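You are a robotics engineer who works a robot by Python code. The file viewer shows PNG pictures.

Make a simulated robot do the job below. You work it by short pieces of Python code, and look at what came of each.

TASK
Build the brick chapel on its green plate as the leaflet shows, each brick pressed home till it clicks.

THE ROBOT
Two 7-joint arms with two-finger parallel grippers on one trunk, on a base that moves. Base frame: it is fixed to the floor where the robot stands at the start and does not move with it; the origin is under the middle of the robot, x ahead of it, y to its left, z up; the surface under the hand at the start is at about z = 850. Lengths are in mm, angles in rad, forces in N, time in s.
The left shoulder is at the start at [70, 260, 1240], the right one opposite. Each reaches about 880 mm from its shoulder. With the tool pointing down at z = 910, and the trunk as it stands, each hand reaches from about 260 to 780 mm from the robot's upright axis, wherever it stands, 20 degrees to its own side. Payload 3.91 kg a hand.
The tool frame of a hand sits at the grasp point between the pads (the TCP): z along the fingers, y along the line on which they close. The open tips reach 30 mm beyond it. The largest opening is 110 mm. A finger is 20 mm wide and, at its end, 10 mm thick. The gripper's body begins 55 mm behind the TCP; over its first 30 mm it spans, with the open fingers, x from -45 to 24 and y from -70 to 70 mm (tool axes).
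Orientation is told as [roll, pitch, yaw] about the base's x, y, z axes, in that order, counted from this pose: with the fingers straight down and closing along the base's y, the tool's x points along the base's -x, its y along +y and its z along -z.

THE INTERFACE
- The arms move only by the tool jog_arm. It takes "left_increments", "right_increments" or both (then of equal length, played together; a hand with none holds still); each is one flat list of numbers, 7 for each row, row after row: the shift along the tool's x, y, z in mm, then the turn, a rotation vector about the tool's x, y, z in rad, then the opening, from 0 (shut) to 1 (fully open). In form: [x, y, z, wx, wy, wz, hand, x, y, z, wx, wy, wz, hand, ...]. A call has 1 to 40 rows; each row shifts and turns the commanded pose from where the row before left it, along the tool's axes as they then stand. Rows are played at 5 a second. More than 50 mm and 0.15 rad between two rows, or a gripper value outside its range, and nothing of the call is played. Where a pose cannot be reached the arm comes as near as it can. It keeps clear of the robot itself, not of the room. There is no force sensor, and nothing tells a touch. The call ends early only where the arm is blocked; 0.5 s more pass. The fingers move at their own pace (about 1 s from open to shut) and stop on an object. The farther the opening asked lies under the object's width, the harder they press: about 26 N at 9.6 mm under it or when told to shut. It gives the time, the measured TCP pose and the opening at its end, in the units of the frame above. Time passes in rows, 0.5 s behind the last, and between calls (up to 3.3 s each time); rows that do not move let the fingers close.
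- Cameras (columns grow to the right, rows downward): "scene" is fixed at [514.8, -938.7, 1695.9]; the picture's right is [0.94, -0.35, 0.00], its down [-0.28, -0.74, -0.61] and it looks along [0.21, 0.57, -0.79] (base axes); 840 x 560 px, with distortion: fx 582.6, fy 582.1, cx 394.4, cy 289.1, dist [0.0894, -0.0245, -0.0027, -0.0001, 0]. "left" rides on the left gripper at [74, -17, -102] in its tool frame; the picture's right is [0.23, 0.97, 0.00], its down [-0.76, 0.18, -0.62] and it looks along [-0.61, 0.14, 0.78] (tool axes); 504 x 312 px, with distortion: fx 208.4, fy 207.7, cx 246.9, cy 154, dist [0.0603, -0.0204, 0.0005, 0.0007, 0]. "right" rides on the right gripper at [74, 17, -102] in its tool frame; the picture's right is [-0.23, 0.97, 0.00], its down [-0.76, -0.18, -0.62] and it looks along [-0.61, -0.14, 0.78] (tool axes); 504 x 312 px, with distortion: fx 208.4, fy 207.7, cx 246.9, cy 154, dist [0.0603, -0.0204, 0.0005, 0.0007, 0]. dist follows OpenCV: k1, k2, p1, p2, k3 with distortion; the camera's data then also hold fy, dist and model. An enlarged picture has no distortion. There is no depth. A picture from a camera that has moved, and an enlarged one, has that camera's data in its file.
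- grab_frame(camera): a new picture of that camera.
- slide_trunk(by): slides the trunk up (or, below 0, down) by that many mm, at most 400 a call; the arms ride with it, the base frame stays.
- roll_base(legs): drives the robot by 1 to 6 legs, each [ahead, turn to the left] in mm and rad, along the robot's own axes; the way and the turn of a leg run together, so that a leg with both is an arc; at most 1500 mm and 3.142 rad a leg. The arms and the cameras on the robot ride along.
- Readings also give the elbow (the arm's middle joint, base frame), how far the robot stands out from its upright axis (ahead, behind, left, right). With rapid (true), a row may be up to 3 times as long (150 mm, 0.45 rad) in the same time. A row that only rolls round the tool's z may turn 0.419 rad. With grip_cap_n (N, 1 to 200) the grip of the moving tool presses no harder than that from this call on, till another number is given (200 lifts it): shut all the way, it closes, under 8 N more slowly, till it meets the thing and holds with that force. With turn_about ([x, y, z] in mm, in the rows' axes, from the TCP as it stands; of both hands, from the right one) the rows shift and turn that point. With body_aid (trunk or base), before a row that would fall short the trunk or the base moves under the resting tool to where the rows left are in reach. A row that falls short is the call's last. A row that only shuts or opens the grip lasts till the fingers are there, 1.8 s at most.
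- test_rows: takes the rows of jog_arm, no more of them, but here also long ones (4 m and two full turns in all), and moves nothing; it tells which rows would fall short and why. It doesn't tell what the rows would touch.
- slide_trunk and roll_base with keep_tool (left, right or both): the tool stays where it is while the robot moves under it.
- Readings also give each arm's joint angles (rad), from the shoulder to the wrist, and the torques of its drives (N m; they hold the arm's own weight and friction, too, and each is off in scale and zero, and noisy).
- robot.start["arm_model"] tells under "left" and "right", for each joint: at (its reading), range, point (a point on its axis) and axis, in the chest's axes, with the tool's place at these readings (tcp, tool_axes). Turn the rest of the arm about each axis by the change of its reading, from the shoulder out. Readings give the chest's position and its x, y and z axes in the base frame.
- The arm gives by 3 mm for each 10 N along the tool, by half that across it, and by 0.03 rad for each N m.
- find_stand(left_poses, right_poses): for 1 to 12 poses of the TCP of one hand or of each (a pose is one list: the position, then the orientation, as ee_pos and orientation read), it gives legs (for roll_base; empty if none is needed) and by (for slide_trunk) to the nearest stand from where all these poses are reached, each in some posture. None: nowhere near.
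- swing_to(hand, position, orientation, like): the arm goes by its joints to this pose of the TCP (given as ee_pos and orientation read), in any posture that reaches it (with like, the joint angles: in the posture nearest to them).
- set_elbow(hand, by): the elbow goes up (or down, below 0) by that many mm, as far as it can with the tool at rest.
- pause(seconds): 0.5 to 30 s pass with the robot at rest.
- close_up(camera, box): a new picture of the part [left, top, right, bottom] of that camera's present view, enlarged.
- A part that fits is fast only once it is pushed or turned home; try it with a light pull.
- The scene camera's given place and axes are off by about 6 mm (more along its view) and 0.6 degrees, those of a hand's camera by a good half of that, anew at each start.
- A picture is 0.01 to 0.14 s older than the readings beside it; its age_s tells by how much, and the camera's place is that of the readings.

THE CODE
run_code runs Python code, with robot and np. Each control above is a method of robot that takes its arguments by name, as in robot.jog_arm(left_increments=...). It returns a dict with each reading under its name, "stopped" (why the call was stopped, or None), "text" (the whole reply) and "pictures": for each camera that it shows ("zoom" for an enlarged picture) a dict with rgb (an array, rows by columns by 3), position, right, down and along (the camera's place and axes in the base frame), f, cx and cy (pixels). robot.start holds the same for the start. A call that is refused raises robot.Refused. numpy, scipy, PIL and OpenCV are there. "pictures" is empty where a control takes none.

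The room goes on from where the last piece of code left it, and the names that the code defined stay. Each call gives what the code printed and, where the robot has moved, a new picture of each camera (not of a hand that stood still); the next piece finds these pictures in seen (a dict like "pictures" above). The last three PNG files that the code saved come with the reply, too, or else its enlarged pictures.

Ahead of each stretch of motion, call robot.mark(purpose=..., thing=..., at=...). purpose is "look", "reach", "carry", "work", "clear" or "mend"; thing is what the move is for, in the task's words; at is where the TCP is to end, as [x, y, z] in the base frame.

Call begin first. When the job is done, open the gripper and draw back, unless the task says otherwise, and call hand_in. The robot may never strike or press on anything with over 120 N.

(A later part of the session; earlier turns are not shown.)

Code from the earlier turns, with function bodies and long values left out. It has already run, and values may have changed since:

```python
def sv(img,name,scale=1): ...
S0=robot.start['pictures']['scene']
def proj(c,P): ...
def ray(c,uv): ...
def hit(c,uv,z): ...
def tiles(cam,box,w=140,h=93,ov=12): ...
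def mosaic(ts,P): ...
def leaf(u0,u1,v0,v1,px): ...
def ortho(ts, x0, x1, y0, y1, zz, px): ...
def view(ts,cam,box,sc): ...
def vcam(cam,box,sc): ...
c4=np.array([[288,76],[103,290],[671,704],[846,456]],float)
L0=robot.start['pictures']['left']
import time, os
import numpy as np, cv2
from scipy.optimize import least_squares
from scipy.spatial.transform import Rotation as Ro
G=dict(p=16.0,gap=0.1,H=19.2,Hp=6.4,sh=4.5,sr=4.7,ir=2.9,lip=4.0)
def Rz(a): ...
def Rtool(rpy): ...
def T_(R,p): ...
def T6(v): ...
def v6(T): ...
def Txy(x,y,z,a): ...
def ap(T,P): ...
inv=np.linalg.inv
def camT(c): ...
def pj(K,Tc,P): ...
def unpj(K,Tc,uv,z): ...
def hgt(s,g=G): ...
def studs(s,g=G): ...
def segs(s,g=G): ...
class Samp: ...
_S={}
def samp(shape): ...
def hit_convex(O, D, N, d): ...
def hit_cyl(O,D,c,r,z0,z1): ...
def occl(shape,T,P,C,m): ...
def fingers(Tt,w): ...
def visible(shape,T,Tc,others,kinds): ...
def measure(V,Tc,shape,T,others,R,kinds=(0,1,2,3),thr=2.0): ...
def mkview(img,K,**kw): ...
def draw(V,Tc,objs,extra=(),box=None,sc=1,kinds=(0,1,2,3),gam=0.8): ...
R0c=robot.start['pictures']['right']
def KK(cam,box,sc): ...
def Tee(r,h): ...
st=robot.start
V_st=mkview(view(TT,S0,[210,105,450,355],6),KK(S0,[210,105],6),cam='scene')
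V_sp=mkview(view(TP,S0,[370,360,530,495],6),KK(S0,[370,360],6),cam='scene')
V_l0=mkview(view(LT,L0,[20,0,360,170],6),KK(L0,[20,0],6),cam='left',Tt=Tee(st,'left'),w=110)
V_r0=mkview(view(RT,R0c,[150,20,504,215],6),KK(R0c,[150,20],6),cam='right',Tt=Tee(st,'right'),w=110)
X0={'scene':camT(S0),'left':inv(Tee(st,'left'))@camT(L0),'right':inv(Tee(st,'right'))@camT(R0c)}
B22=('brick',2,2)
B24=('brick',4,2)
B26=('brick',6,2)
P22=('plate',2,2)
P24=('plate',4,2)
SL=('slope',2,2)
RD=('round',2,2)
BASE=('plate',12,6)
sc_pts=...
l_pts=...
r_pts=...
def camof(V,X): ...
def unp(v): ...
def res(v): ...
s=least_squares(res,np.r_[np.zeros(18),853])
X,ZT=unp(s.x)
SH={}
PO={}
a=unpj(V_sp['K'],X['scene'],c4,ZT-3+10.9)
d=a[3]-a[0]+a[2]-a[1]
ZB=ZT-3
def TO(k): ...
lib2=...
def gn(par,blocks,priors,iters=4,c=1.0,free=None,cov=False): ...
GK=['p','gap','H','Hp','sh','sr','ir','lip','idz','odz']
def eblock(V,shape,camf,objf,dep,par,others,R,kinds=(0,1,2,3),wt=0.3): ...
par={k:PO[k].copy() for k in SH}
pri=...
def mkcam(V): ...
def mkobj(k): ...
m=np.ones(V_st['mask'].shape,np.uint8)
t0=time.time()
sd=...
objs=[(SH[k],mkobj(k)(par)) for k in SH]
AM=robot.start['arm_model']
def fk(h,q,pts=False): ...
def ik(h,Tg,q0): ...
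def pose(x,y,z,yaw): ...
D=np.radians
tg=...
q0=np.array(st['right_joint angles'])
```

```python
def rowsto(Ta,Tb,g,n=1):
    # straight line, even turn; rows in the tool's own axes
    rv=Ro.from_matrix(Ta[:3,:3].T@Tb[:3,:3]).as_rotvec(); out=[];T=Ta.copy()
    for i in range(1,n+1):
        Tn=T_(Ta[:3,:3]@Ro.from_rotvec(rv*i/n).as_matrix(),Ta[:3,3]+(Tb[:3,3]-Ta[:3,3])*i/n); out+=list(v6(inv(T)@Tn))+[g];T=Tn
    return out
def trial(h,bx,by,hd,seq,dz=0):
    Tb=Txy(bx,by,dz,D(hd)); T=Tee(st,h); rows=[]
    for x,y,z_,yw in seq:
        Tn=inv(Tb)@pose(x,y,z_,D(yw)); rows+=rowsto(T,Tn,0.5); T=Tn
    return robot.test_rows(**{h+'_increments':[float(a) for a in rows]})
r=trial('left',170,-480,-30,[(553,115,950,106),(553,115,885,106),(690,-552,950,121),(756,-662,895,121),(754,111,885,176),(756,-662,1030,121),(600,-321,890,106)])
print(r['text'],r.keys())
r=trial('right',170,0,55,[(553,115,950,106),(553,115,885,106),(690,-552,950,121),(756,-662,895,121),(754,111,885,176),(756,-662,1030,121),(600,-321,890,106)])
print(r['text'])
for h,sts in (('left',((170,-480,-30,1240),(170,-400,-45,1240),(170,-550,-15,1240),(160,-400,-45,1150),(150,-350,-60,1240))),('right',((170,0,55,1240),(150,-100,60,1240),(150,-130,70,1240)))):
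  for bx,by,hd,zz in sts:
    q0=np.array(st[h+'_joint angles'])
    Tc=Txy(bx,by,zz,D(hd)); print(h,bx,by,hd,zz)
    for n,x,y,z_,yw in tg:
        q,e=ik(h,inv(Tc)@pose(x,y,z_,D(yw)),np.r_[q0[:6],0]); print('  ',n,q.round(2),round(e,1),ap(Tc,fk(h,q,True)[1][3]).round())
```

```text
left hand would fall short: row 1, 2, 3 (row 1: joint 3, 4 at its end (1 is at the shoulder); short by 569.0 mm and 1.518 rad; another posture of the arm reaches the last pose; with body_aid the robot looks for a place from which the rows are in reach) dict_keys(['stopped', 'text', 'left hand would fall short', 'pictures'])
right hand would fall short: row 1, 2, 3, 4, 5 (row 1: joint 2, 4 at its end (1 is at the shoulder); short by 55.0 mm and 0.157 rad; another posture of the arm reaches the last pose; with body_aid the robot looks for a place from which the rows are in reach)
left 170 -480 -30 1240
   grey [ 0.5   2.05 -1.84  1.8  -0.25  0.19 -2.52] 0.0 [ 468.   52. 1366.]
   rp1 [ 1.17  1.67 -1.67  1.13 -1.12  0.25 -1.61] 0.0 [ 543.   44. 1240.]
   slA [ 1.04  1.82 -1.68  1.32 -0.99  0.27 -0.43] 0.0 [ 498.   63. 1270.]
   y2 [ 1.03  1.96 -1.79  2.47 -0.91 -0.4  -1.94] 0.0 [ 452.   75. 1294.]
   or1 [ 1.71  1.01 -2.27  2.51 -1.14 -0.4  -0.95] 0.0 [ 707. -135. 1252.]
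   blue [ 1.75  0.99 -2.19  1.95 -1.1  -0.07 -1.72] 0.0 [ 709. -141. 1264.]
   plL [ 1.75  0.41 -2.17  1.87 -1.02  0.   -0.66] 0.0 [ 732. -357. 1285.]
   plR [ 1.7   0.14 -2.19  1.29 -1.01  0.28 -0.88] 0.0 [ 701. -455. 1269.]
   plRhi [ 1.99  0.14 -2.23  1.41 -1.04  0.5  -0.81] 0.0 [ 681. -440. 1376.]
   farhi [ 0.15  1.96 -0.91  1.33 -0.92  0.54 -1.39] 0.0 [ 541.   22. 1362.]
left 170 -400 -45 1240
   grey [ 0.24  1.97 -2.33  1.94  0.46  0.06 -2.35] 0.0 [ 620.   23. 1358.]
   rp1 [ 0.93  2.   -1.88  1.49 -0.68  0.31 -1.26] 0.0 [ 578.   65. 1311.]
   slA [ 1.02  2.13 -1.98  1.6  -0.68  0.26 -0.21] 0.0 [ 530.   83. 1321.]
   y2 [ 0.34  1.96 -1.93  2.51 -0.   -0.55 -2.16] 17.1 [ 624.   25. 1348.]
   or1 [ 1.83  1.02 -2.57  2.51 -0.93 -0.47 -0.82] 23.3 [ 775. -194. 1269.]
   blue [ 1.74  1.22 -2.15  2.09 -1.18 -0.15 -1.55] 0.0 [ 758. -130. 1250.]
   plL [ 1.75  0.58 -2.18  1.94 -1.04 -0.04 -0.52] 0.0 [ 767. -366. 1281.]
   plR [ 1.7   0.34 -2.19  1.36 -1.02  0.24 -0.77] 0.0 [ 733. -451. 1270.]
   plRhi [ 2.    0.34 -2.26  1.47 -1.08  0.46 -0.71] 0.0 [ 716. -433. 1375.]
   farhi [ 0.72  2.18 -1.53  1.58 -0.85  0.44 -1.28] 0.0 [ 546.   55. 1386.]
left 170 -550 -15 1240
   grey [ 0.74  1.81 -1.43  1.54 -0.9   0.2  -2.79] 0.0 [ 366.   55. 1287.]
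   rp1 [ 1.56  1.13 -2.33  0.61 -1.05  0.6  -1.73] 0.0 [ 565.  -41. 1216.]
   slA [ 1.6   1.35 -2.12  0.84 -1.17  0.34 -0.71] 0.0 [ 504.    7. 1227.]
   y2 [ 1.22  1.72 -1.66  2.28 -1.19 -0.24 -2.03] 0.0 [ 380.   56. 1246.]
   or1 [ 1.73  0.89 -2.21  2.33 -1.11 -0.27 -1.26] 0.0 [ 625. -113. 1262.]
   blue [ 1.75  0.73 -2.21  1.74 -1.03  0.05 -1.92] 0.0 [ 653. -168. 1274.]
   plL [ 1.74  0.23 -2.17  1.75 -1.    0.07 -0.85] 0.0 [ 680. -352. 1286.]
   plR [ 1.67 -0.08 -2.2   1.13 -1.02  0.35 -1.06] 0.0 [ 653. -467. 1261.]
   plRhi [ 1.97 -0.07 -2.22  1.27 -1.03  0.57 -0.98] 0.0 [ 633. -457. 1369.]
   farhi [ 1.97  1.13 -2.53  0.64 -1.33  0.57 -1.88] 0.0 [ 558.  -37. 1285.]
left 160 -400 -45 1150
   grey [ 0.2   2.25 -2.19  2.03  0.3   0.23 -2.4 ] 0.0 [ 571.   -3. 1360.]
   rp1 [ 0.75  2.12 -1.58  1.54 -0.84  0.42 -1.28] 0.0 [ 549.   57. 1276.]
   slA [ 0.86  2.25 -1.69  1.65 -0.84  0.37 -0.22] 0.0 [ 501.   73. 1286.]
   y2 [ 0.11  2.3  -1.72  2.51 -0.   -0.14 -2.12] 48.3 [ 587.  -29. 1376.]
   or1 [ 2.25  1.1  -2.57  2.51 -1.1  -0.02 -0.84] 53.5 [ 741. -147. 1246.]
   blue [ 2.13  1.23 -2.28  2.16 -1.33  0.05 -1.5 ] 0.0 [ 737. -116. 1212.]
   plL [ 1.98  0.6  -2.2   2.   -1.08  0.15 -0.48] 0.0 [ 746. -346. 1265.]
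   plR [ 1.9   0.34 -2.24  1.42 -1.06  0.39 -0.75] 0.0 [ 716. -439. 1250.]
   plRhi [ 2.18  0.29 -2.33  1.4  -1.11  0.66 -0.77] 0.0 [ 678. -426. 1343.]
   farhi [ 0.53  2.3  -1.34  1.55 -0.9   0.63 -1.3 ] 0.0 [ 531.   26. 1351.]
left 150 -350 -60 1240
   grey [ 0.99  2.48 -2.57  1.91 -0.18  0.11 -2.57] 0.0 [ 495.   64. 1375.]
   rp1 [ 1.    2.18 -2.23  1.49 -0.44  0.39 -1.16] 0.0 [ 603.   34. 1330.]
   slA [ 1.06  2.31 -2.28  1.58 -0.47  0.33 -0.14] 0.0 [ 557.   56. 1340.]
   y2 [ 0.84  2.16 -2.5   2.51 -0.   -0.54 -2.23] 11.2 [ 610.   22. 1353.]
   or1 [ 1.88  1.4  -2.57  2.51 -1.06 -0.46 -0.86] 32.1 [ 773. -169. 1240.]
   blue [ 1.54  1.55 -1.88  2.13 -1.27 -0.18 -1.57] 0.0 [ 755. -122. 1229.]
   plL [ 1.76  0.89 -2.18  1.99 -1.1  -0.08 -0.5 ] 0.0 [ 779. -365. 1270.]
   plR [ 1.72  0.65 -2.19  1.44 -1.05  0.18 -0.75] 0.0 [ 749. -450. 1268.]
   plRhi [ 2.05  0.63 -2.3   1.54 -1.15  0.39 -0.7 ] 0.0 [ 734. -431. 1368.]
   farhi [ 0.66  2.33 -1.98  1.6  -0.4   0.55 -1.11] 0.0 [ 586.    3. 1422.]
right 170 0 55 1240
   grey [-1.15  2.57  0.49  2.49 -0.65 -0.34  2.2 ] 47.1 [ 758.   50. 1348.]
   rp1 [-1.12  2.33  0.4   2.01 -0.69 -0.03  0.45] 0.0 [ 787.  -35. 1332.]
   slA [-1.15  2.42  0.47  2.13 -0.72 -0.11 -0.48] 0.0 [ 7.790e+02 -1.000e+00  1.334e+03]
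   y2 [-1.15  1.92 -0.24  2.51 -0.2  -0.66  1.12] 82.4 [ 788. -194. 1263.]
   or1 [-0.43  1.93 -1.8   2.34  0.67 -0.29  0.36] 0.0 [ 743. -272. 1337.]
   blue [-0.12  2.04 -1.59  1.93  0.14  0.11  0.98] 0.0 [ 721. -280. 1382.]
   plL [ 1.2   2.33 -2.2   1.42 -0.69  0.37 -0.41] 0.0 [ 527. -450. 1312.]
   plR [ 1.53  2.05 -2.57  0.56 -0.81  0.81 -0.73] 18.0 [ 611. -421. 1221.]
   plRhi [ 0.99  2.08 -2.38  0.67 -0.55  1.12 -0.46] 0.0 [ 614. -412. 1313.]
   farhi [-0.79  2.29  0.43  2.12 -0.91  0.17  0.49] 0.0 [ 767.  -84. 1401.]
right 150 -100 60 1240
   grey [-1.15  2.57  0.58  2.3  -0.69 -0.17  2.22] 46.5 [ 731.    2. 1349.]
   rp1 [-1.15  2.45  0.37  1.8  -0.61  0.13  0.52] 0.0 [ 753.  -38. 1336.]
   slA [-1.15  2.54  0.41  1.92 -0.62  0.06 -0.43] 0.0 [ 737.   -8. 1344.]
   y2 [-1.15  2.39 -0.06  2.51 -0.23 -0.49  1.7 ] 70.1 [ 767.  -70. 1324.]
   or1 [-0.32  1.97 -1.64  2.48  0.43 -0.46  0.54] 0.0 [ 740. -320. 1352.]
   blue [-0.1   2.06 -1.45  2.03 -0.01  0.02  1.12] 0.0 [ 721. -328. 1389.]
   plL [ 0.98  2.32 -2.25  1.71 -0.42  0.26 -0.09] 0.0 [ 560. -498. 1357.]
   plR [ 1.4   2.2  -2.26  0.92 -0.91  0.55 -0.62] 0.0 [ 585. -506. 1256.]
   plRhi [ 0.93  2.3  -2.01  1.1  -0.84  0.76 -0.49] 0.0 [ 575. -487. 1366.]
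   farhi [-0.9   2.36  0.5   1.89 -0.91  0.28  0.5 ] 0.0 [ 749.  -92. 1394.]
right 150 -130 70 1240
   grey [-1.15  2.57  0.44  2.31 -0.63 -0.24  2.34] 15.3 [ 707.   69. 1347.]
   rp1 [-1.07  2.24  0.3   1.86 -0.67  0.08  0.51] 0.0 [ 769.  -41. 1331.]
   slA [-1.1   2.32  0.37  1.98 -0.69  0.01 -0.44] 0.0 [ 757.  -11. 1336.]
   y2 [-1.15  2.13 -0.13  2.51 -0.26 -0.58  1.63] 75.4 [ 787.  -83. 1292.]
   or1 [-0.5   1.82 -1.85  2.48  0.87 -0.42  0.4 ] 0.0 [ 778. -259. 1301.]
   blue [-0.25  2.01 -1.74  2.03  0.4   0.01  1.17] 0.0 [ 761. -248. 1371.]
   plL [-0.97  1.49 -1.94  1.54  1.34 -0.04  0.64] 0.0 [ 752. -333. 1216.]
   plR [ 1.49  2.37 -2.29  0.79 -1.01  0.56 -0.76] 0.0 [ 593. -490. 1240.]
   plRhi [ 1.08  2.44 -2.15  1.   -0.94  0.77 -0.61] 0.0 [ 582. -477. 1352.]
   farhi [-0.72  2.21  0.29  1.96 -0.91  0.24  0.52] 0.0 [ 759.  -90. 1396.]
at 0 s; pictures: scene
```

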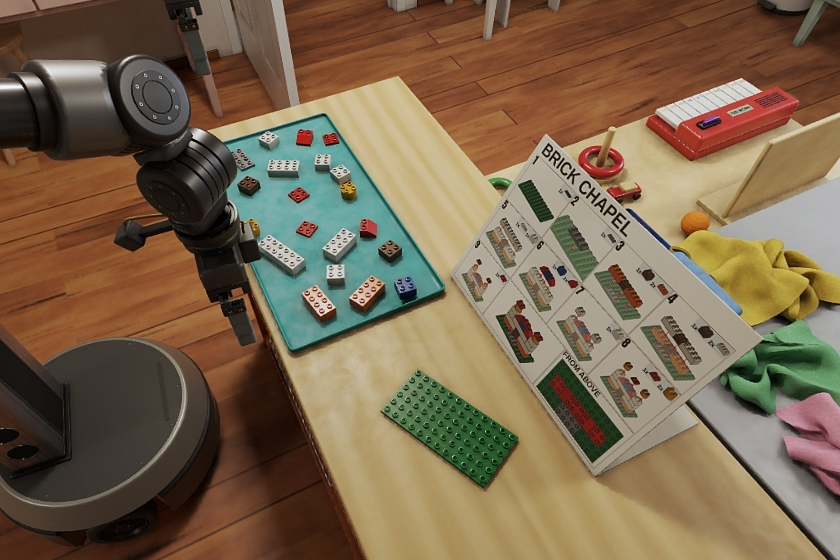

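```python
print(hit(S0,np.array([[0,559],[360,559],[0,300],[200,559]],float),0).round())
print(hit(R0c,np.array([[0,0],[0,100],[10,190],[50,185],[60,220],[0,225],[60,245],[100,0],[5,150]],float),0).round())
print(hit(R0c,np.array([[6,152],[85,215]],float),850).round())
sv(robot.close_up(camera='right',box=[0,0,252,312])['pictures']['zoom']['rgb'],'a.png')
def trial(h,bx,by,hd,seq,dz=0):
    Tb=Txy(bx,by,dz,D(hd)); T=Tee(st,h); rows=[]
    for x,y,z_,yw in seq:
        Tn=inv(Tb)@pose(x,y,z_,D(yw)); rows+=rowsto(T,Tn,0.5); T=Tn
    return robot.test_rows(**{h+'_increments':[float(a) for a in rows]})['text']
for bx,by,hd in ((120,-480,-25),(80,-440,-35),(130,-520,-18)):
    print(bx,by,hd)
    print(trial('left',bx,by,hd,[(700,-300,1100,106),(553,115,950,106),(553,115,885,106),(640,-200,950,121),(756,-662,895,121),(754,111,885,176),(756,-662,1030,121),(600,-321,890,106)]))
    print(trial('left',bx,by,hd,[(700,-300,1100,106),(528,-102,950,106),(528,-102,885,106),(640,-200,980,121),(756,-662,1000,121),(699,129,885,240),(690,-552,895,121),(623,147,890,123)]))
    Tc=Txy(bx,by,1240,D(hd));q0=np.array(st['left_joint angles'])
    for n,x,y,z_,yw in tg:
        q,e=ik('left',inv(Tc)@pose(x,y,z_,D(yw)),np.r_[q0[:6],0]); print('  ',n,q.round(2),round(e,1),ap(Tc,fk('left',q,True)[1][3]).round())
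```

```text
[[-309. -194.    0.]
 [ 566. -541.    0.]
 [-336.  719.    0.]
 [ 170. -387.    0.]]
[[  215. -1537.     0.]
 [  611. -1982.     0.]
 [ 1273. -2630.     0.]
 [ 1297. -2275.     0.]
 [ 1726. -2560.     0.]
 [ 1659. -3165.     0.]
 [ 2115. -2901.     0.]
 [  317. -1095.     0.]
 [  924. -2294.     0.]]
[[ 565. -985.  850.]
 [ 795. -980.  850.]]
120 -480 -25
left hand would fall short: row 2, 3, 4 (row 2: joint 3, 5 at its end (1 is at the shoulder); short by 334.0 mm and 0.0 rad; another posture of the arm reaches the last pose; with body_aid the robot looks for a place from which the rows are in reach)
left hand would fall short: row 2, 3, 4 (row 2: joint 3, 5 at its end (1 is at the shoulder); short by 127.0 mm and 0.0 rad; another posture of the arm reaches the last pose; with body_aid the robot looks for a place from which the rows are in reach)
   grey [ 0.74  1.93 -1.59  1.7  -0.73  0.17 -2.59] 0.0 [ 384.   87. 1316.]
   rp1 [ 1.59  1.35 -2.16  0.8  -1.14  0.39 -1.67] 0.0 [ 546.    9. 1224.]
   slA [ 1.49  1.55 -1.9   1.02 -1.22  0.2  -0.58] 0.0 [ 485.   54. 1227.]
   y2 [ 1.16  1.75 -1.66  2.34 -1.16 -0.28 -1.84] 0.0 [ 422.   83. 1252.]
   or1 [ 1.73  0.93 -2.2   2.28 -1.12 -0.24 -1.17] 0.0 [ 638. -115. 1261.]
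   blue [ 1.75  0.79 -2.21  1.67 -1.05  0.07 -1.87] 0.0 [ 655. -164. 1271.]
   plL [ 1.73  0.3  -2.18  1.6  -1.01  0.14 -0.87] 0.0 [ 663. -349. 1281.]
   plR [ 1.63 -0.07 -2.29  0.85 -1.02  0.51 -1.12] 0.0 [ 614. -477. 1244.]
   plRhi [ 1.92 -0.05 -2.34  1.01 -1.04  0.7  -1.05] 0.0 [ 603. -464. 1348.]
   farhi [ 2.18  1.35 -2.44  0.79 -1.47  0.28 -1.81] 0.0 [ 536.   16. 1279.]
80 -440 -35
left hand would fall short: row 2, 3, 4 (row 2: joint 3, 5 at its end (1 is at the shoulder); short by 404.0 mm and 0.0 rad; another posture of the arm reaches the last pose; with body_aid the robot looks for a place from which the rows are in reach)
left hand would fall short: row 2, 3, 4 (row 2: joint 3, 5 at its end (1 is at the shoulder); short by 214.0 mm and 0.0 rad; another posture of the arm reaches the last pose; with body_aid the robot looks for a place from which the rows are in reach)
   grey [ 0.62  2.02 -1.76  1.73 -0.46  0.22 -2.45] 0.0 [ 422.   71. 1347.]
   rp1 [ 1.47  1.5  -2.02  0.77 -1.16  0.38 -1.68] 0.0 [ 545.   11. 1221.]
   slA [ 1.12  1.7  -1.68  1.07 -1.1   0.31 -0.47] 0.0 [ 488.   55. 1245.]
   y2 [ 1.08  1.87 -1.68  2.34 -1.04 -0.28 -1.81] 0.0 [ 439.   79. 1275.]
   or1 [ 1.73  1.1  -2.18  2.25 -1.15 -0.22 -1.17] 0.0 [ 633. -111. 1254.]
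   blue [ 1.75  0.95 -2.21  1.63 -1.08  0.08 -1.89] 0.0 [ 651. -162. 1264.]
   plL [ 1.73  0.46 -2.19  1.55 -1.02  0.15 -0.9 ] 0.0 [ 656. -348. 1276.]
   plR [ 1.62  0.06 -2.35  0.76 -1.02  0.57 -1.15] 0.0 [ 599. -483. 1236.]
   plRhi [ 1.9   0.08 -2.42  0.92 -1.07  0.74 -1.1 ] 0.0 [ 592. -469. 1339.]
   farhi [-0.29  1.98 -0.77  1.14 -0.64  0.76 -1.18] 0.0 [ 539.  -10. 1360.]
130 -520 -18
left hand would fall short: row 2, 3, 4 (row 2: joint 3, 5 at its end (1 is at the shoulder); short by 286.0 mm and 0.0 rad; another posture of the arm reaches the last pose; with body_aid the robot looks for a place from which the rows are in reach)
left hand would fall short: row 2, 3 (row 2: joint 3, 5 at its end (1 is at the shoulder); short by 81.0 mm and 0.0 rad; another posture of the arm reaches the last pose; with body_aid the robot looks for a place from which the rows are in reach)
   grey [ 0.82  1.8  -1.46  1.55 -0.95  0.16 -2.73] 0.0 [ 357.   75. 1280.]
   rp1 [ 1.54  1.1  -2.39  0.56 -1.02  0.68 -1.66] 0.0 [ 559.  -42. 1211.]
   slA [ 1.6   1.33 -2.13  0.82 -1.17  0.36 -0.65] 0.0 [ 498.   14. 1227.]
   y2 [ 1.31  1.66 -1.72  2.25 -1.24 -0.23 -1.94] 0.0 [ 390.   69. 1236.]
   or1 [ 1.73  0.87 -2.2   2.23 -1.1  -0.21 -1.28] 0.0 [ 610. -114. 1265.]
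   blue [ 1.74  0.69 -2.22  1.61 -1.02  0.11 -1.94] 0.0 [ 636. -177. 1274.]
   plL [ 1.73  0.23 -2.18  1.59 -1.    0.14 -0.93] 0.0 [ 650. -352. 1281.]
   plR [ 1.64 -0.15 -2.29  0.85 -1.02  0.51 -1.16] 0.0 [ 606. -483. 1244.]
   plRhi [ 1.93 -0.13 -2.33  1.01 -1.03  0.71 -1.08] 0.0 [ 594. -471. 1350.]
   farhi [ 1.92  1.09 -2.57  0.57 -1.31  0.65 -1.84] 0.0 [ 555.  -39. 1280.]
at 0 s; pictures: scene, a.png
```

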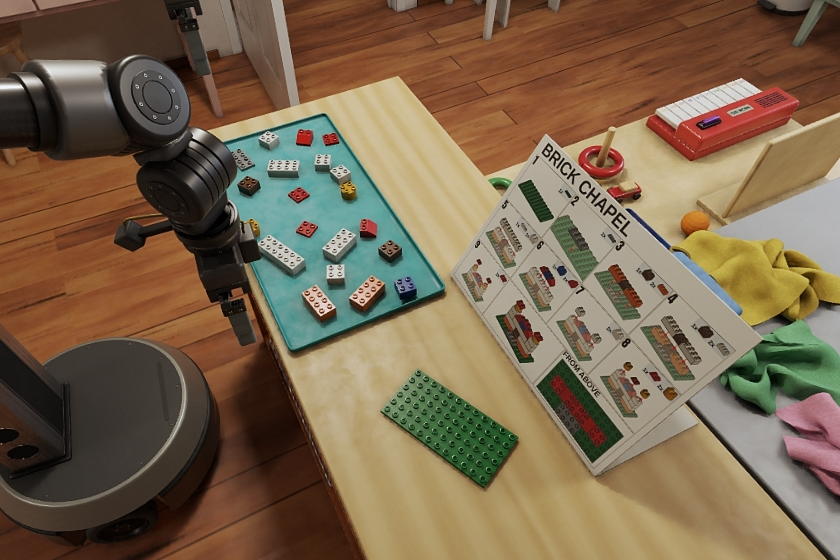

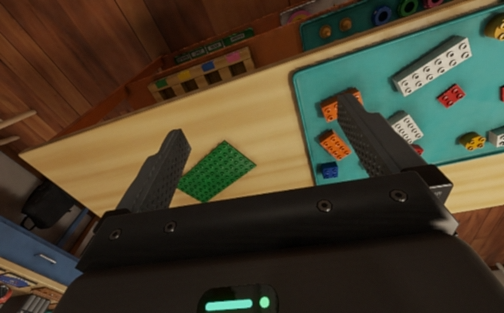

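```python
t0=time.time()
sq1=[(700,-350,1050,121),(553,115,950,106),(553,115,885,106),(640,-200,950,121),(756,-662,895,121),(756,-662,1030,121),(754,111,940,176),(754,111,885,176),(690,-552,895,121)]
sq2=[(700,-350,1050,121),(723,-607,900,121),(623,147,950,123),(623,147,890,123),(723,-607,1000,121),(528,-102,950,109),(528,-102,890,109),(723,-607,1000,121),(551,20,890,126)]
for sx,sy in ((290,-274),(260,-280),(250,-310)):
  for hd in (5,0,-5,-10):
    b=np.array([sx,sy])-Rz(D(hd))[:2,:2]@[70,260]
    for dz in (0,-100):
        print(sx,sy,hd,b.round(),dz,'|',trial('left',b[0],b[1],hd,sq1,dz)[17:125],'|',trial('left',b[0],b[1],hd,sq2,dz)[17:125])
print(time.time()-t0)
```

```text
290 -274 5 [ 243. -539.] 0 | all short: row 5, 6 (row 5: joint 2, 5 at its end (1 is at the shoulder); short by 35.0 mm and 0.0 rad; anot | each
290 -274 5 [ 243. -539.] -100 | all short: row 2, 3, 5, 6 (row 2: joint 3, 5 at its end (1 is at the shoulder); short by 105.0 mm and 0.052  | all short: row 6 (row 6: joint 3, 4 at its end (1 is at the shoulder); short by 86.0 mm and 0.035 rad; anoth
290 -274 0 [ 220. -534.] 0 | all short: row 2, 5, 6 (row 2: joint 3, 5 at its end (1 is at the shoulder); short by 35.0 mm and 0.017 rad; | each
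290 -274 0 [ 220. -534.] -100 | all short: row 2, 3, 4, 5, 6 (row 2: joint 3, 5 at its end (1 is at the shoulder); short by 155.0 mm and 0.0 | all short: row 3, 6, 9 (row 3: joint 3, 5 at its end (1 is at the shoulder); short by 57.0 mm and 0.0 rad; a
290 -274 -5 [ 198. -527.] 0 | all short: row 2, 3 (row 2: joint 3, 5 at its end (1 is at the shoulder); short by 122.0 mm and 0.07 rad; an | each
290 -274 -5 [ 198. -527.] -100 | all short: row 2, 3, 4, 6 (row 2: joint 3, 5 at its end (1 is at the shoulder); short by 198.0 mm and 0.087  | all short: row 3, 4, 6, 7, 9 (row 3: joint 3, 5 at its end (1 is at the shoulder); short by 138.0 mm and 0.0
290 -274 -10 [ 176. -518.] 0 | all short: row 2, 3, 4 (row 2: joint 3, 5 at its end (1 is at the shoulder); short by 176.0 mm and 0.087 rad | each
290 -274 -10 [ 176. -518.] -100 | all short: row 2, 3, 4 (row 2: joint 3, 5 at its end (1 is at the shoulder); short by 236.0 mm and 0.122 rad | all short: row 3, 4, 5, 6, 7, 8, 9 (row 3: joint 3, 5 at its end (1 is at the shoulder); short by 194.0 mm a
260 -280 5 [ 213. -545.] 0 | all short: row 5, 6 (row 5: joint 2 at its end (1 is at the shoulder); short by 46.0 mm and 0.0 rad; another | each
260 -280 5 [ 213. -545.] -100 | all short: row 2, 5, 6, 7 (row 2: joint 3, 5 at its end (1 is at the shoulder); short by 51.0 mm and 0.035 r | each
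260 -280 0 [ 190. -540.] 0 | all short: row 5, 6 (row 5: joint 2 at its end (1 is at the shoulder); short by 30.0 mm and 0.0 rad; another | each
260 -280 0 [ 190. -540.] -100 | all short: row 2, 3, 5, 6 (row 2: joint 3, 5 at its end (1 is at the shoulder); short by 124.0 mm and 0.07 r | each
260 -280 -5 [ 168. -533.] 0 | all short: row 2, 5, 6 (row 2: joint 3, 5 at its end (1 is at the shoulder); short by 49.0 mm and 0.017 rad; | each
260 -280 -5 [ 168. -533.] -100 | all short: row 2, 3, 4, 5, 6 (row 2: joint 3, 5 at its end (1 is at the shoulder); short by 176.0 mm and 0.0 | all short: row 3, 9 (row 3: joint 3, 5 at its end (1 is at the shoulder); short by 77.0 mm and 0.0 rad; anot
Traceback (most recent call last):
  File "code11", line 9, in <module>
    print(sx,sy,hd,b.round(),dz,'|',trial('left',b[0],b[1],hd,sq1,dz)[17:125],'|',trial('left',b[0],b[1],hd,sq2,dz)[17:125])
                                                                                  ~~~~~^^^^^^^^^^^^^^^^^^^^^^^^^^^^
  File "code10", line 10, in trial
    return robot.test_rows(**{h+'_increments':[float(a) for a in rows]})['text']
           ~~~~~~~~~~~~~~~^^^^^^^^^^^^^^^^^^^^^^^^^^^^^^^^^^^^^^^^^^^^^^
Refused: row 9 goes too far
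at 0 s; pictures: scene
```

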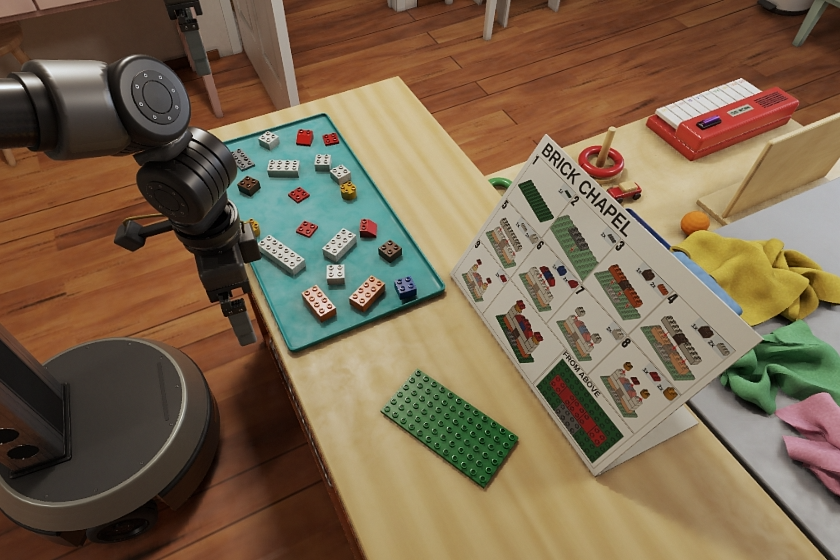

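```python
t0=time.time()
sq1=[(700,-350,1050,121),(756,-662,895,121),(756,-662,1030,121),(754,111,940,176),(754,111,885,176),(690,-552,1000,121),(600,-321,890,106)]
sq2=[(700,-350,1050,121),(723,-607,1000,121),(623,147,950,123),(623,147,890,123),(723,-607,1000,121),(528,-102,950,109),(528,-102,890,109)]
sq3=[(700,-350,1050,121),(723,-607,1000,121),(551,20,950,126),(551,20,890,126),(723,-607,1000,121),(699,129,950,240),(699,129,890,240)]
def sh_(t): return 'ok' if 'short' not in t else t[27:105]
for sx,sy in ((290,-274),(310,-290)):
  for hd in (-8,-14,-20):
    b=np.array([sx,sy])-Rz(D(hd))[:2,:2]@[70,260]
    for dz in (0,60):
        print(sx,sy,hd,b.round(),dz,[sh_(trial('left',b[0],b[1],hd,sq,dz)) for sq in (sq1,sq2,sq3)])
print(time.time()-t0)
print(trial('left',0,0,0,[(553,115,950,106),(553,115,885,106),(530,0,1050,121)]))
```

```text
290 -274 -8 [ 184. -522.] 0 ['ok', 'ok', ' row 3, 4 (row 3: joint 3, 5 at its end (1 is at the shoulder); short by 69.0 ']
290 -274 -8 [ 184. -522.] 60 ['ok', 'ok', 'ok']
290 -274 -14 [ 159. -509.] 0 ['ok', ' row 3, 4, 6 (row 3: joint 3, 5 at its end (1 is at the shoulder); short by 14', ' row 3, 4, 5 (row 3: joint 3, 5 at its end (1 is at the shoulder); short by 11']
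290 -274 -14 [ 159. -509.] 60 ['ok', 'ok', 'ok']
290 -274 -20 [ 135. -494.] 0 ['ok', ' row 3, 4, 5, 6, 7 (row 3: joint 3, 5 at its end (1 is at the shoulder); short', ' row 3, 4, 5 (row 3: joint 3, 5 at its end (1 is at the shoulder); short by 15']
290 -274 -20 [ 135. -494.] 60 ['ok', 'ok', 'ok']
310 -290 -8 [ 204. -538.] 0 ['ok', ' row 3, 6 (row 3: joint 3, 5 at its end (1 is at the shoulder); short by 83.0 ', ' row 3, 4 (row 3: joint 3, 5 at its end (1 is at the shoulder); short by 102.0']
310 -290 -8 [ 204. -538.] 60 ['ok', 'ok', 'ok']
310 -290 -14 [ 179. -525.] 0 ['ok', ' row 3, 4, 5, 6, 7 (row 3: joint 3, 5 at its end (1 is at the shoulder); short', ' row 3, 4, 5 (row 3: joint 3, 5 at its end (1 is at the shoulder); short by 14']
310 -290 -14 [ 179. -525.] 60 ['ok', 'ok', 'ok']
310 -290 -20 [ 155. -510.] 0 ['ok', ' row 3, 4, 5, 6, 7 (row 3: joint 3, 5 at its end (1 is at the shoulder); short', ' row 3, 4, 5, 6 (row 3: joint 3, 5 at its end (1 is at the shoulder); short by']
310 -290 -20 [ 155. -510.] 60 ['ok', 'ok', 'ok']
22.686605215072632
every row is in reach
at 0 s; pictures: scene
```

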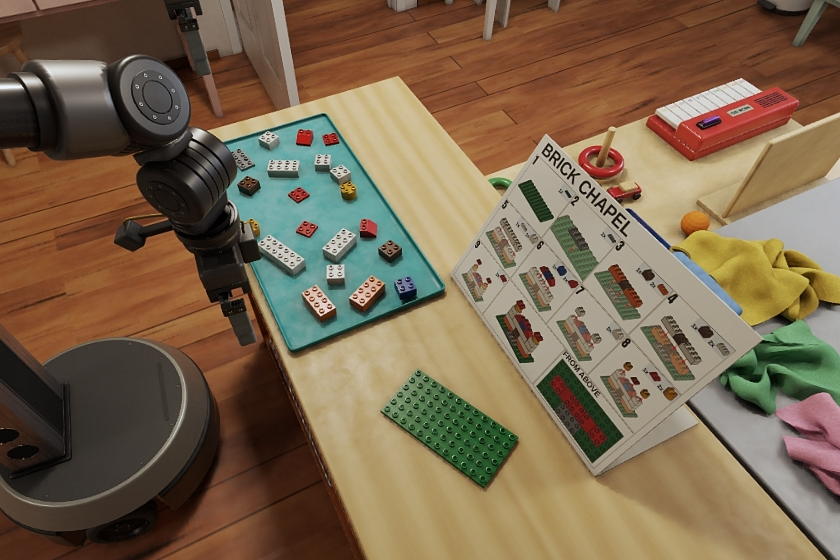

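```python
def grabV(cam,box,r=None,sc=6,w=None):
    c0=L0 if cam=='left' else S0
    tw,th=(84,52) if cam!='scene' else (140,93)
    b=[max(0,box[0]-3),max(0,box[1]-3),box[2]+3,box[3]+3]
    ts=tiles(cam,b,tw,th,8)
    c=dict(ts[0]); c.update(f=c0['f'],cx=c0['cx'],cy=c0['cy'])
    V=mkview(view(ts,c,box,sc),KK(c,box,sc),cam=cam,Tc0=camT(c),box=box)
    if r is not None and cam!='scene': V.update(Tt=Tee(r,cam),w=r[cam+'_grip_width'],q=np.array(r[cam+'_joint angles']))
    return V
V_f0=grabV('left',[50,60,440,240],st)
Xl=X0['left']@T6(par['left'])
im=(255*(V_f0['img']/255.)**0.5).astype(np.uint8).copy()
for XX,col in ((Xl,(255,0,255)),):
  for sg in (1,-1):
    for a,b in (((10,55,30),(-10,55,30)),((10,55,30),(10,55,-30)),((-10,55,30),(-10,55,-30)),((10,55,30),(10,65,30))):
        P=np.linspace(a,b,30)*[1,sg,1]
        for u in pj(V_f0['K'],XX,P): cv2.circle(im,(int(u[0]),int(u[1])),1,col,-1)
sv(im[100:900,200:900],'a.png',1.6); sv(im[330:1080,1550:2250],'b.png',1.6)
```

```text
at 0 s; pictures: a.png, b.png
```

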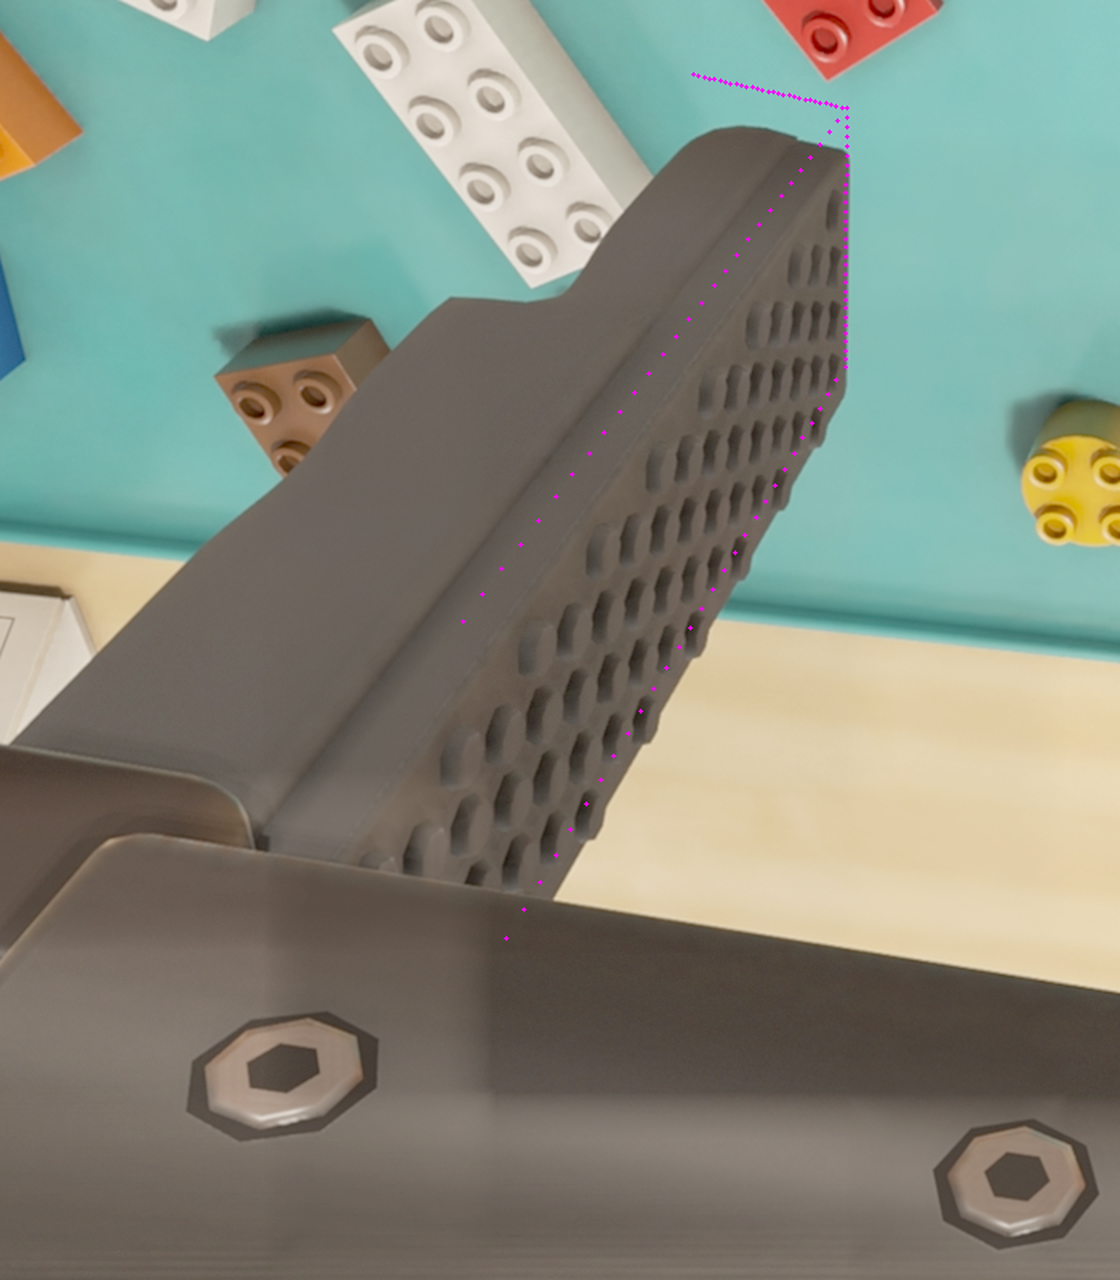

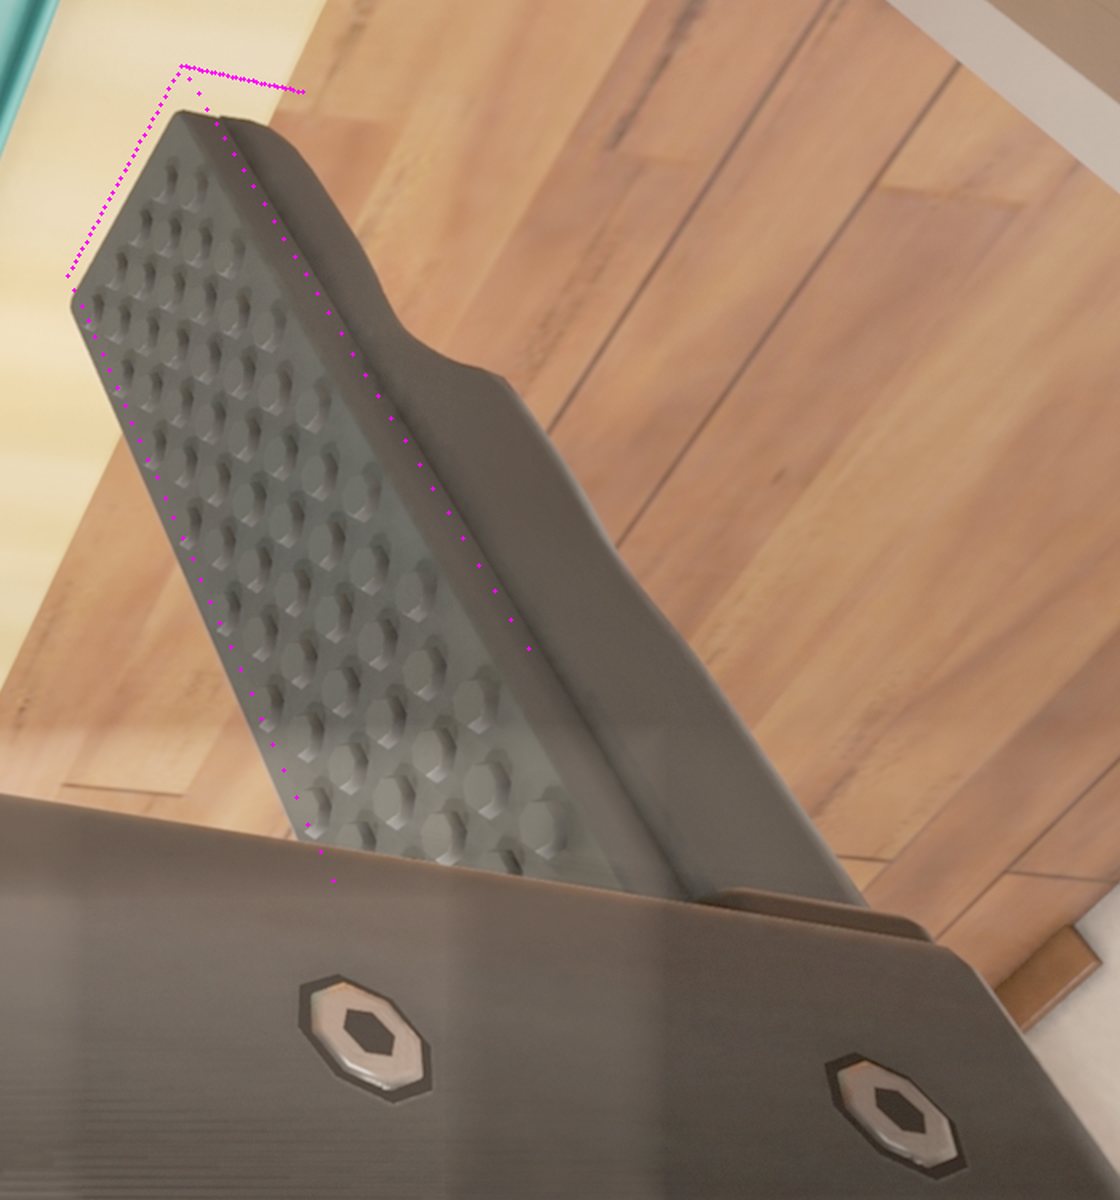

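```python
FO=[]  # (V, sign, kind, pixel)
def addF(V,sg,near,far,ne=None,fe=None):
    FO.append((V['K'],V['w'],sg,np.array(near,float),None if far is None else np.array(far,float),ne,fe))
V_f0['w']=110.0
addF(V_f0,-1,(730.0,195.0),(728.8,345.6),(421.9,631.3),(545.6,661.9))
addF(V_f0,1,(1661.3,397.5),(1592.5,519.4),(1942.5,886.3),(1736.9,855))
def fres(p):
    Xc=X0['left']@T6(p['left']); hw,dy=p['pad']; o=[]
    for K,w,sg,ne_,fa,ne,fe in FO:
        y=sg*(w/2+dy)
        for x,c,e in ((hw,ne_,ne),(-hw,fa,fe)):
            a=pj(K,Xc,np.array([x,y,30.])); b=pj(K,Xc,np.array([x,y,-20.]))
            if c is not None: o+=list((a-c)/1.2)
            if e is not None:
                t=(b-a)/np.linalg.norm(b-a); o.append((t[0]*(e[1]-a[1])-t[1]*(e[0]-a[0]))/2.5)
    return np.array(o)
par['pad']=np.array([10.,0.2]); pri['pad']=(np.array([10,0.2]),[0.5,0.3])
p2={k:v.copy() for k,v in par.items()}
sd=gn(p2,[(fres,['left','pad'],None)],pri,5,free=['left','pad'],cov=True); print(p2['left'].round(4),p2['pad'],sd,fres(p2).round(1)); print((X0['left']@T6(p2['left'])).round(3))
# start readings carry noise: give each hand view its own small pose error
par['e_l0']=np.zeros(6); pri['e_l0']=(0,[0.6]*3+[0.0015]*3)
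def mkcam(V):
    c=V['cam']
    if c=='scene': return lambda p:X0[c]@T6(p[c])
    e=V.get('e')
    return lambda p:V['Tt']@(T6(p[e]) if e else np.eye(4))@X0[c]@T6(p[c])
V_l0['e']='e_l0'
bl=[]
for V in (V_st,V_sp,V_l0,V_r0):
    ex=fingers(V['Tt'],110) if V['cam']!='scene' else []
    for k in SH:
        oth=[(SH[j],mkobj(j)(par)) for j in SH if j!=k]+ex
        b=eblock(V,SH[k],mkcam(V),mkobj(k),[V['cam'],k,'zb' if k=='base' else 'zt']+([V['e']] if 'e' in V else []),par,oth,2.5)
        if len(b[2])>10: bl.append(b)
BL0=bl
sd=gn(par,BL0+[(fres,['left','pad'],None)],pri,5,0.6,cov=True)
for k in ('scene','left','right','zt','zb','pad','grey','base'): print(k,par[k].round(4),sd[k].round(4))
print(fres(par).round(1)); print((X0['left']@T6(par['left'])).round(3))
```

```text
[-1.0215 -0.5679  0.1654 -0.003   0.0043 -0.0041] [9.52151837 0.23872686] {'left': array([0.3495657 , 0.3656559 , 0.78688387, 0.00227631, 0.00220575,
       0.00105944]), 'pad': array([0.08702764, 0.28366136])} [ 0.4  0.1 -0.8 -0.1  0.6  0.2 -0.5 -0.4 -0.3  0.6 -0.1  0.3]
[[   0.231   -0.76    -0.608   73.222]
 [   0.973    0.18     0.144  -19.797]
 [   0.      -0.625    0.781 -101.537]
 [   0.       0.       0.       1.   ]]
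scene [ 4.1457e+00  2.8811e+00  2.6173e+00  6.0000e-04 -8.7000e-03  6.3000e-03] [1.5432e+00 9.0710e-01 9.3720e-01 4.0000e-04 1.0000e-03 1.3000e-03]
left [-1.0051 -0.6254  0.199  -0.0033  0.0042 -0.0042] [0.2367 0.243  0.7448 0.0014 0.0015 0.001 ]
right [-5.9910e-01 -3.5013e+00 -2.3749e+00 -4.4000e-03 -9.0000e-04 -2.4000e-03] [6.750e-01 8.514e-01 9.863e-01 6.000e-04 1.100e-03 1.300e-03]
zt [852.3659] [0.8696]
zb [846.9097] [0.889]
pad [9.5216 0.2274] [0.0848 0.27  ]
grey [550.9865 114.1811  -1.2949] [0.7556 0.6226 0.0029]
base [ 722.472  -606.9328   -1.0308] [1.1392 0.7083 0.0016]
[ 0.4  0.1 -0.8 -0.1  0.6  0.3 -0.5 -0.4 -0.4  0.7 -0.1  0.3]
[[   0.23    -0.759   -0.609   73.249]
 [   0.973    0.18     0.144  -19.787]
 [   0.      -0.625    0.78  -101.475]
 [   0.       0.       0.       1.   ]]
at 0 s; pictures: none, as the robot has not moved
```

```python
lib3=r'''
def yawof(T): return np.arctan2(-T[1,0],-T[0,0])
def wrap(a,c=0,per=2*np.pi): return (a-c+per/2)%per-per/2+c
def ease(n,k=3):
    v=np.minimum(np.minimum(np.arange(1,n+1)-0.35,np.arange(n,0,-1)-0.35),k); return np.cumsum(v)/v.sum()
def curve(pts,rad=40):
    """polyline with rounded corners, dense"""
    pts=[np.array(p,float) for p in pts]; out=[pts[0]]
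    for i in range(1,len(pts)-1):
        a,b,c=pts[i-1],pts[i],pts[i+1]; la,lc=np.linalg.norm(b-a),np.linalg.norm(c-b)
        ra=min(rad,la*(0.5 if i>1 else 0.6)); rc=min(rad*1.5,lc*(0.5 if i<len(pts)-2 else 0.6))
        if i==len(pts)-2: ra=min(rad*1.5,la*(0.5 if i>1 else 0.6)); rc=min(rad,lc*0.6)
        p0=b+(a-b)/la*ra;p2=b+(c-b)/lc*rc
        for t in np.linspace(0,1,12): out.append((1-t)**2*p0+2*t*(1-t)*b+t*t*p2)
    out.append(pts[-1]); out=np.array(out); s=np.r_[0,np.cumsum(np.linalg.norm(np.diff(out,axis=0),axis=1))]
    return out,s
def plan(Ta,Tb,via=(),g0=None,g1=None,vmax=46,dyaw=None,rs=(0,1),gs=(0,1),nmin=2,rad=40,k=3):
    """poses (with openings) from Ta to Tb through rounded via points; the turn is spread over the share rs of the way"""
    P,s=curve([Ta[:3,3]]+list(via)+[Tb[:3,3]],rad)
    if dyaw is None: dyaw=wrap(yawof(Tb)-yawof(Ta))
    rv=Ro.from_matrix((Rz(dyaw)@Ta[:3,:3]).T@Tb[:3,:3]).as_rotvec()
    for n in range(nmin,80):
        u=ease(n,k); out=[];ok=True;T=Ta
        for x in u:
            f=np.clip((x-rs[0])/(rs[1]-rs[0]),0,1); h=np.clip((x-gs[0])/(gs[1]-gs[0]),0,1)
            Tn=T_(Rz(dyaw*f)@Ta[:3,:3]@Ro.from_rotvec(rv*f).as_matrix(),[np.interp(x*s[-1],s,P[:,i]) for i in range(3)])
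            d=v6(inv(T)@Tn); ok&=np.linalg.norm(d[:3])<=vmax and np.linalg.norm(d[3:])<=0.145
            out.append((Tn,g0+(g1-g0)*h));T=Tn
        if ok: return out
def torows(T,seq):
    rows=[]
    for Tn,g in seq: rows+=[float(a) for a in v6(inv(T)@Tn)]+[float(np.clip(g/110,0,1))];T=Tn
    return rows
def play(seq,test=True,**kw):
    global CMD,GRIP,LAST
    rows=torows(CMD,seq)
    if test:
        t=robot.test_rows(left_increments=rows)['text']
        if 'short' in t: raise RuntimeError(t)
    r=robot.jog_arm(left_increments=rows,**kw); CMD,GRIP=seq[-1]; LAST=r
    e=v6(inv(CMD)@Tee(r,'left')); LOG.append((CMD.copy(),GRIP,{k:v for k,v in r.items() if k!='pictures'}))
    print('t',r['time_s'],'rows',len(seq),'pos',r['left_ee_pos'],r['left_orientation'],'w',r['left_grip_width'],'meas-cmd(tool)',e[:3].round(1),(e[3:]*1000).round(0),'stopped',r['stopped'])
    if r['stopped'] or 'short' in r['text']: print(r['text']); raise RuntimeError('move ended early')
    return r
def mark(p,t,T): robot.mark(purpose=p,thing=t,at=[float(round(a,1)) for a in (T[:3,3] if np.ndim(T)==2 else T)])
def up(T,dz): T=T.copy();T[2,3]+=dz;return T
'''
open('lib3.py','w').write(lib3); exec(lib3)
np.set_printoptions(suppress=True,linewidth=170)
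LOG=[]; CMD=pose(527,6.5,1194.3,0); GRIP=110
g=par['grey']; Th=pose(g[0],g[1],par['zt'][0]+30+40,g[2]+np.pi)
mark('reach','grey 2x4 plate',up(Th,-39))
r=play(plan(CMD,Th,[Th[:3,3]+[0,0,70]],110,46,rs=(0,0.93),gs=(0,0.8),rad=60))
print(r['text'])
V1=grabV('left',[130,20,370,200],r)
sv(draw(V1,mkcam(V1)(par),[(SH[k],mkobj(k)(par)) for k in SH],fingers(V1['Tt'],V1['w']),gam=0.7),'a.png')
```

```text
t 3.8 rows 17 pos [551.8, 113.3, 921.7] [0.003, -0.001, 1.847] w 46.2 meas-cmd(tool) [ 1.1 -0.5  0.7] [-3. -1. -0.] stopped None
time_s: 3.8
left_ee_pos: [551.8, 113.3, 921.7]
left_orientation: [0.003, -0.001, 1.847]
left_grip_width: 46.2
left_joint angles: [1.789, 0.148, -2.19, 1.545, -0.99, 0.234, -1.47]
left_joint torques: [23.15, 0.57, 6.39, -3.62, 0.21, -0.05, -0.01]
left_elbow: [441.7, 290.4, 1303.0]
right_ee_pos: [480.8, -445.8, 1107.4]
right_orientation: [0.0, 0.0, 0.0]
right_grip_width: 109.9
right_joint angles: [-0.611, 2.384, 0.403, 1.852, -1.016, 0.508, 2.416]
right_joint torques: [16.67, 9.06, 5.39, -2.56, -0.01, 0.18, 0.06]
right_elbow: [256.9, -509.4, 1456.0]
left joints allow a turn about the tool's z of: [1.745, -4.538]
trunk travel left (down, up): [-750.0, 190.0]
robot x, y, heading: [-2.7, -0.1, -0.001]
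stands out: [613.0, 284.0, 366.0, 594.0]
chest position: [0.5, -0.1, 1241.3]
chest axes: [[1.0, 0.0, -0.0002], [0.0, 1.0, 0.0001], [0.0002, -0.0001, 1.0]]
at 4 s; pictures: scene, left, a.png
```

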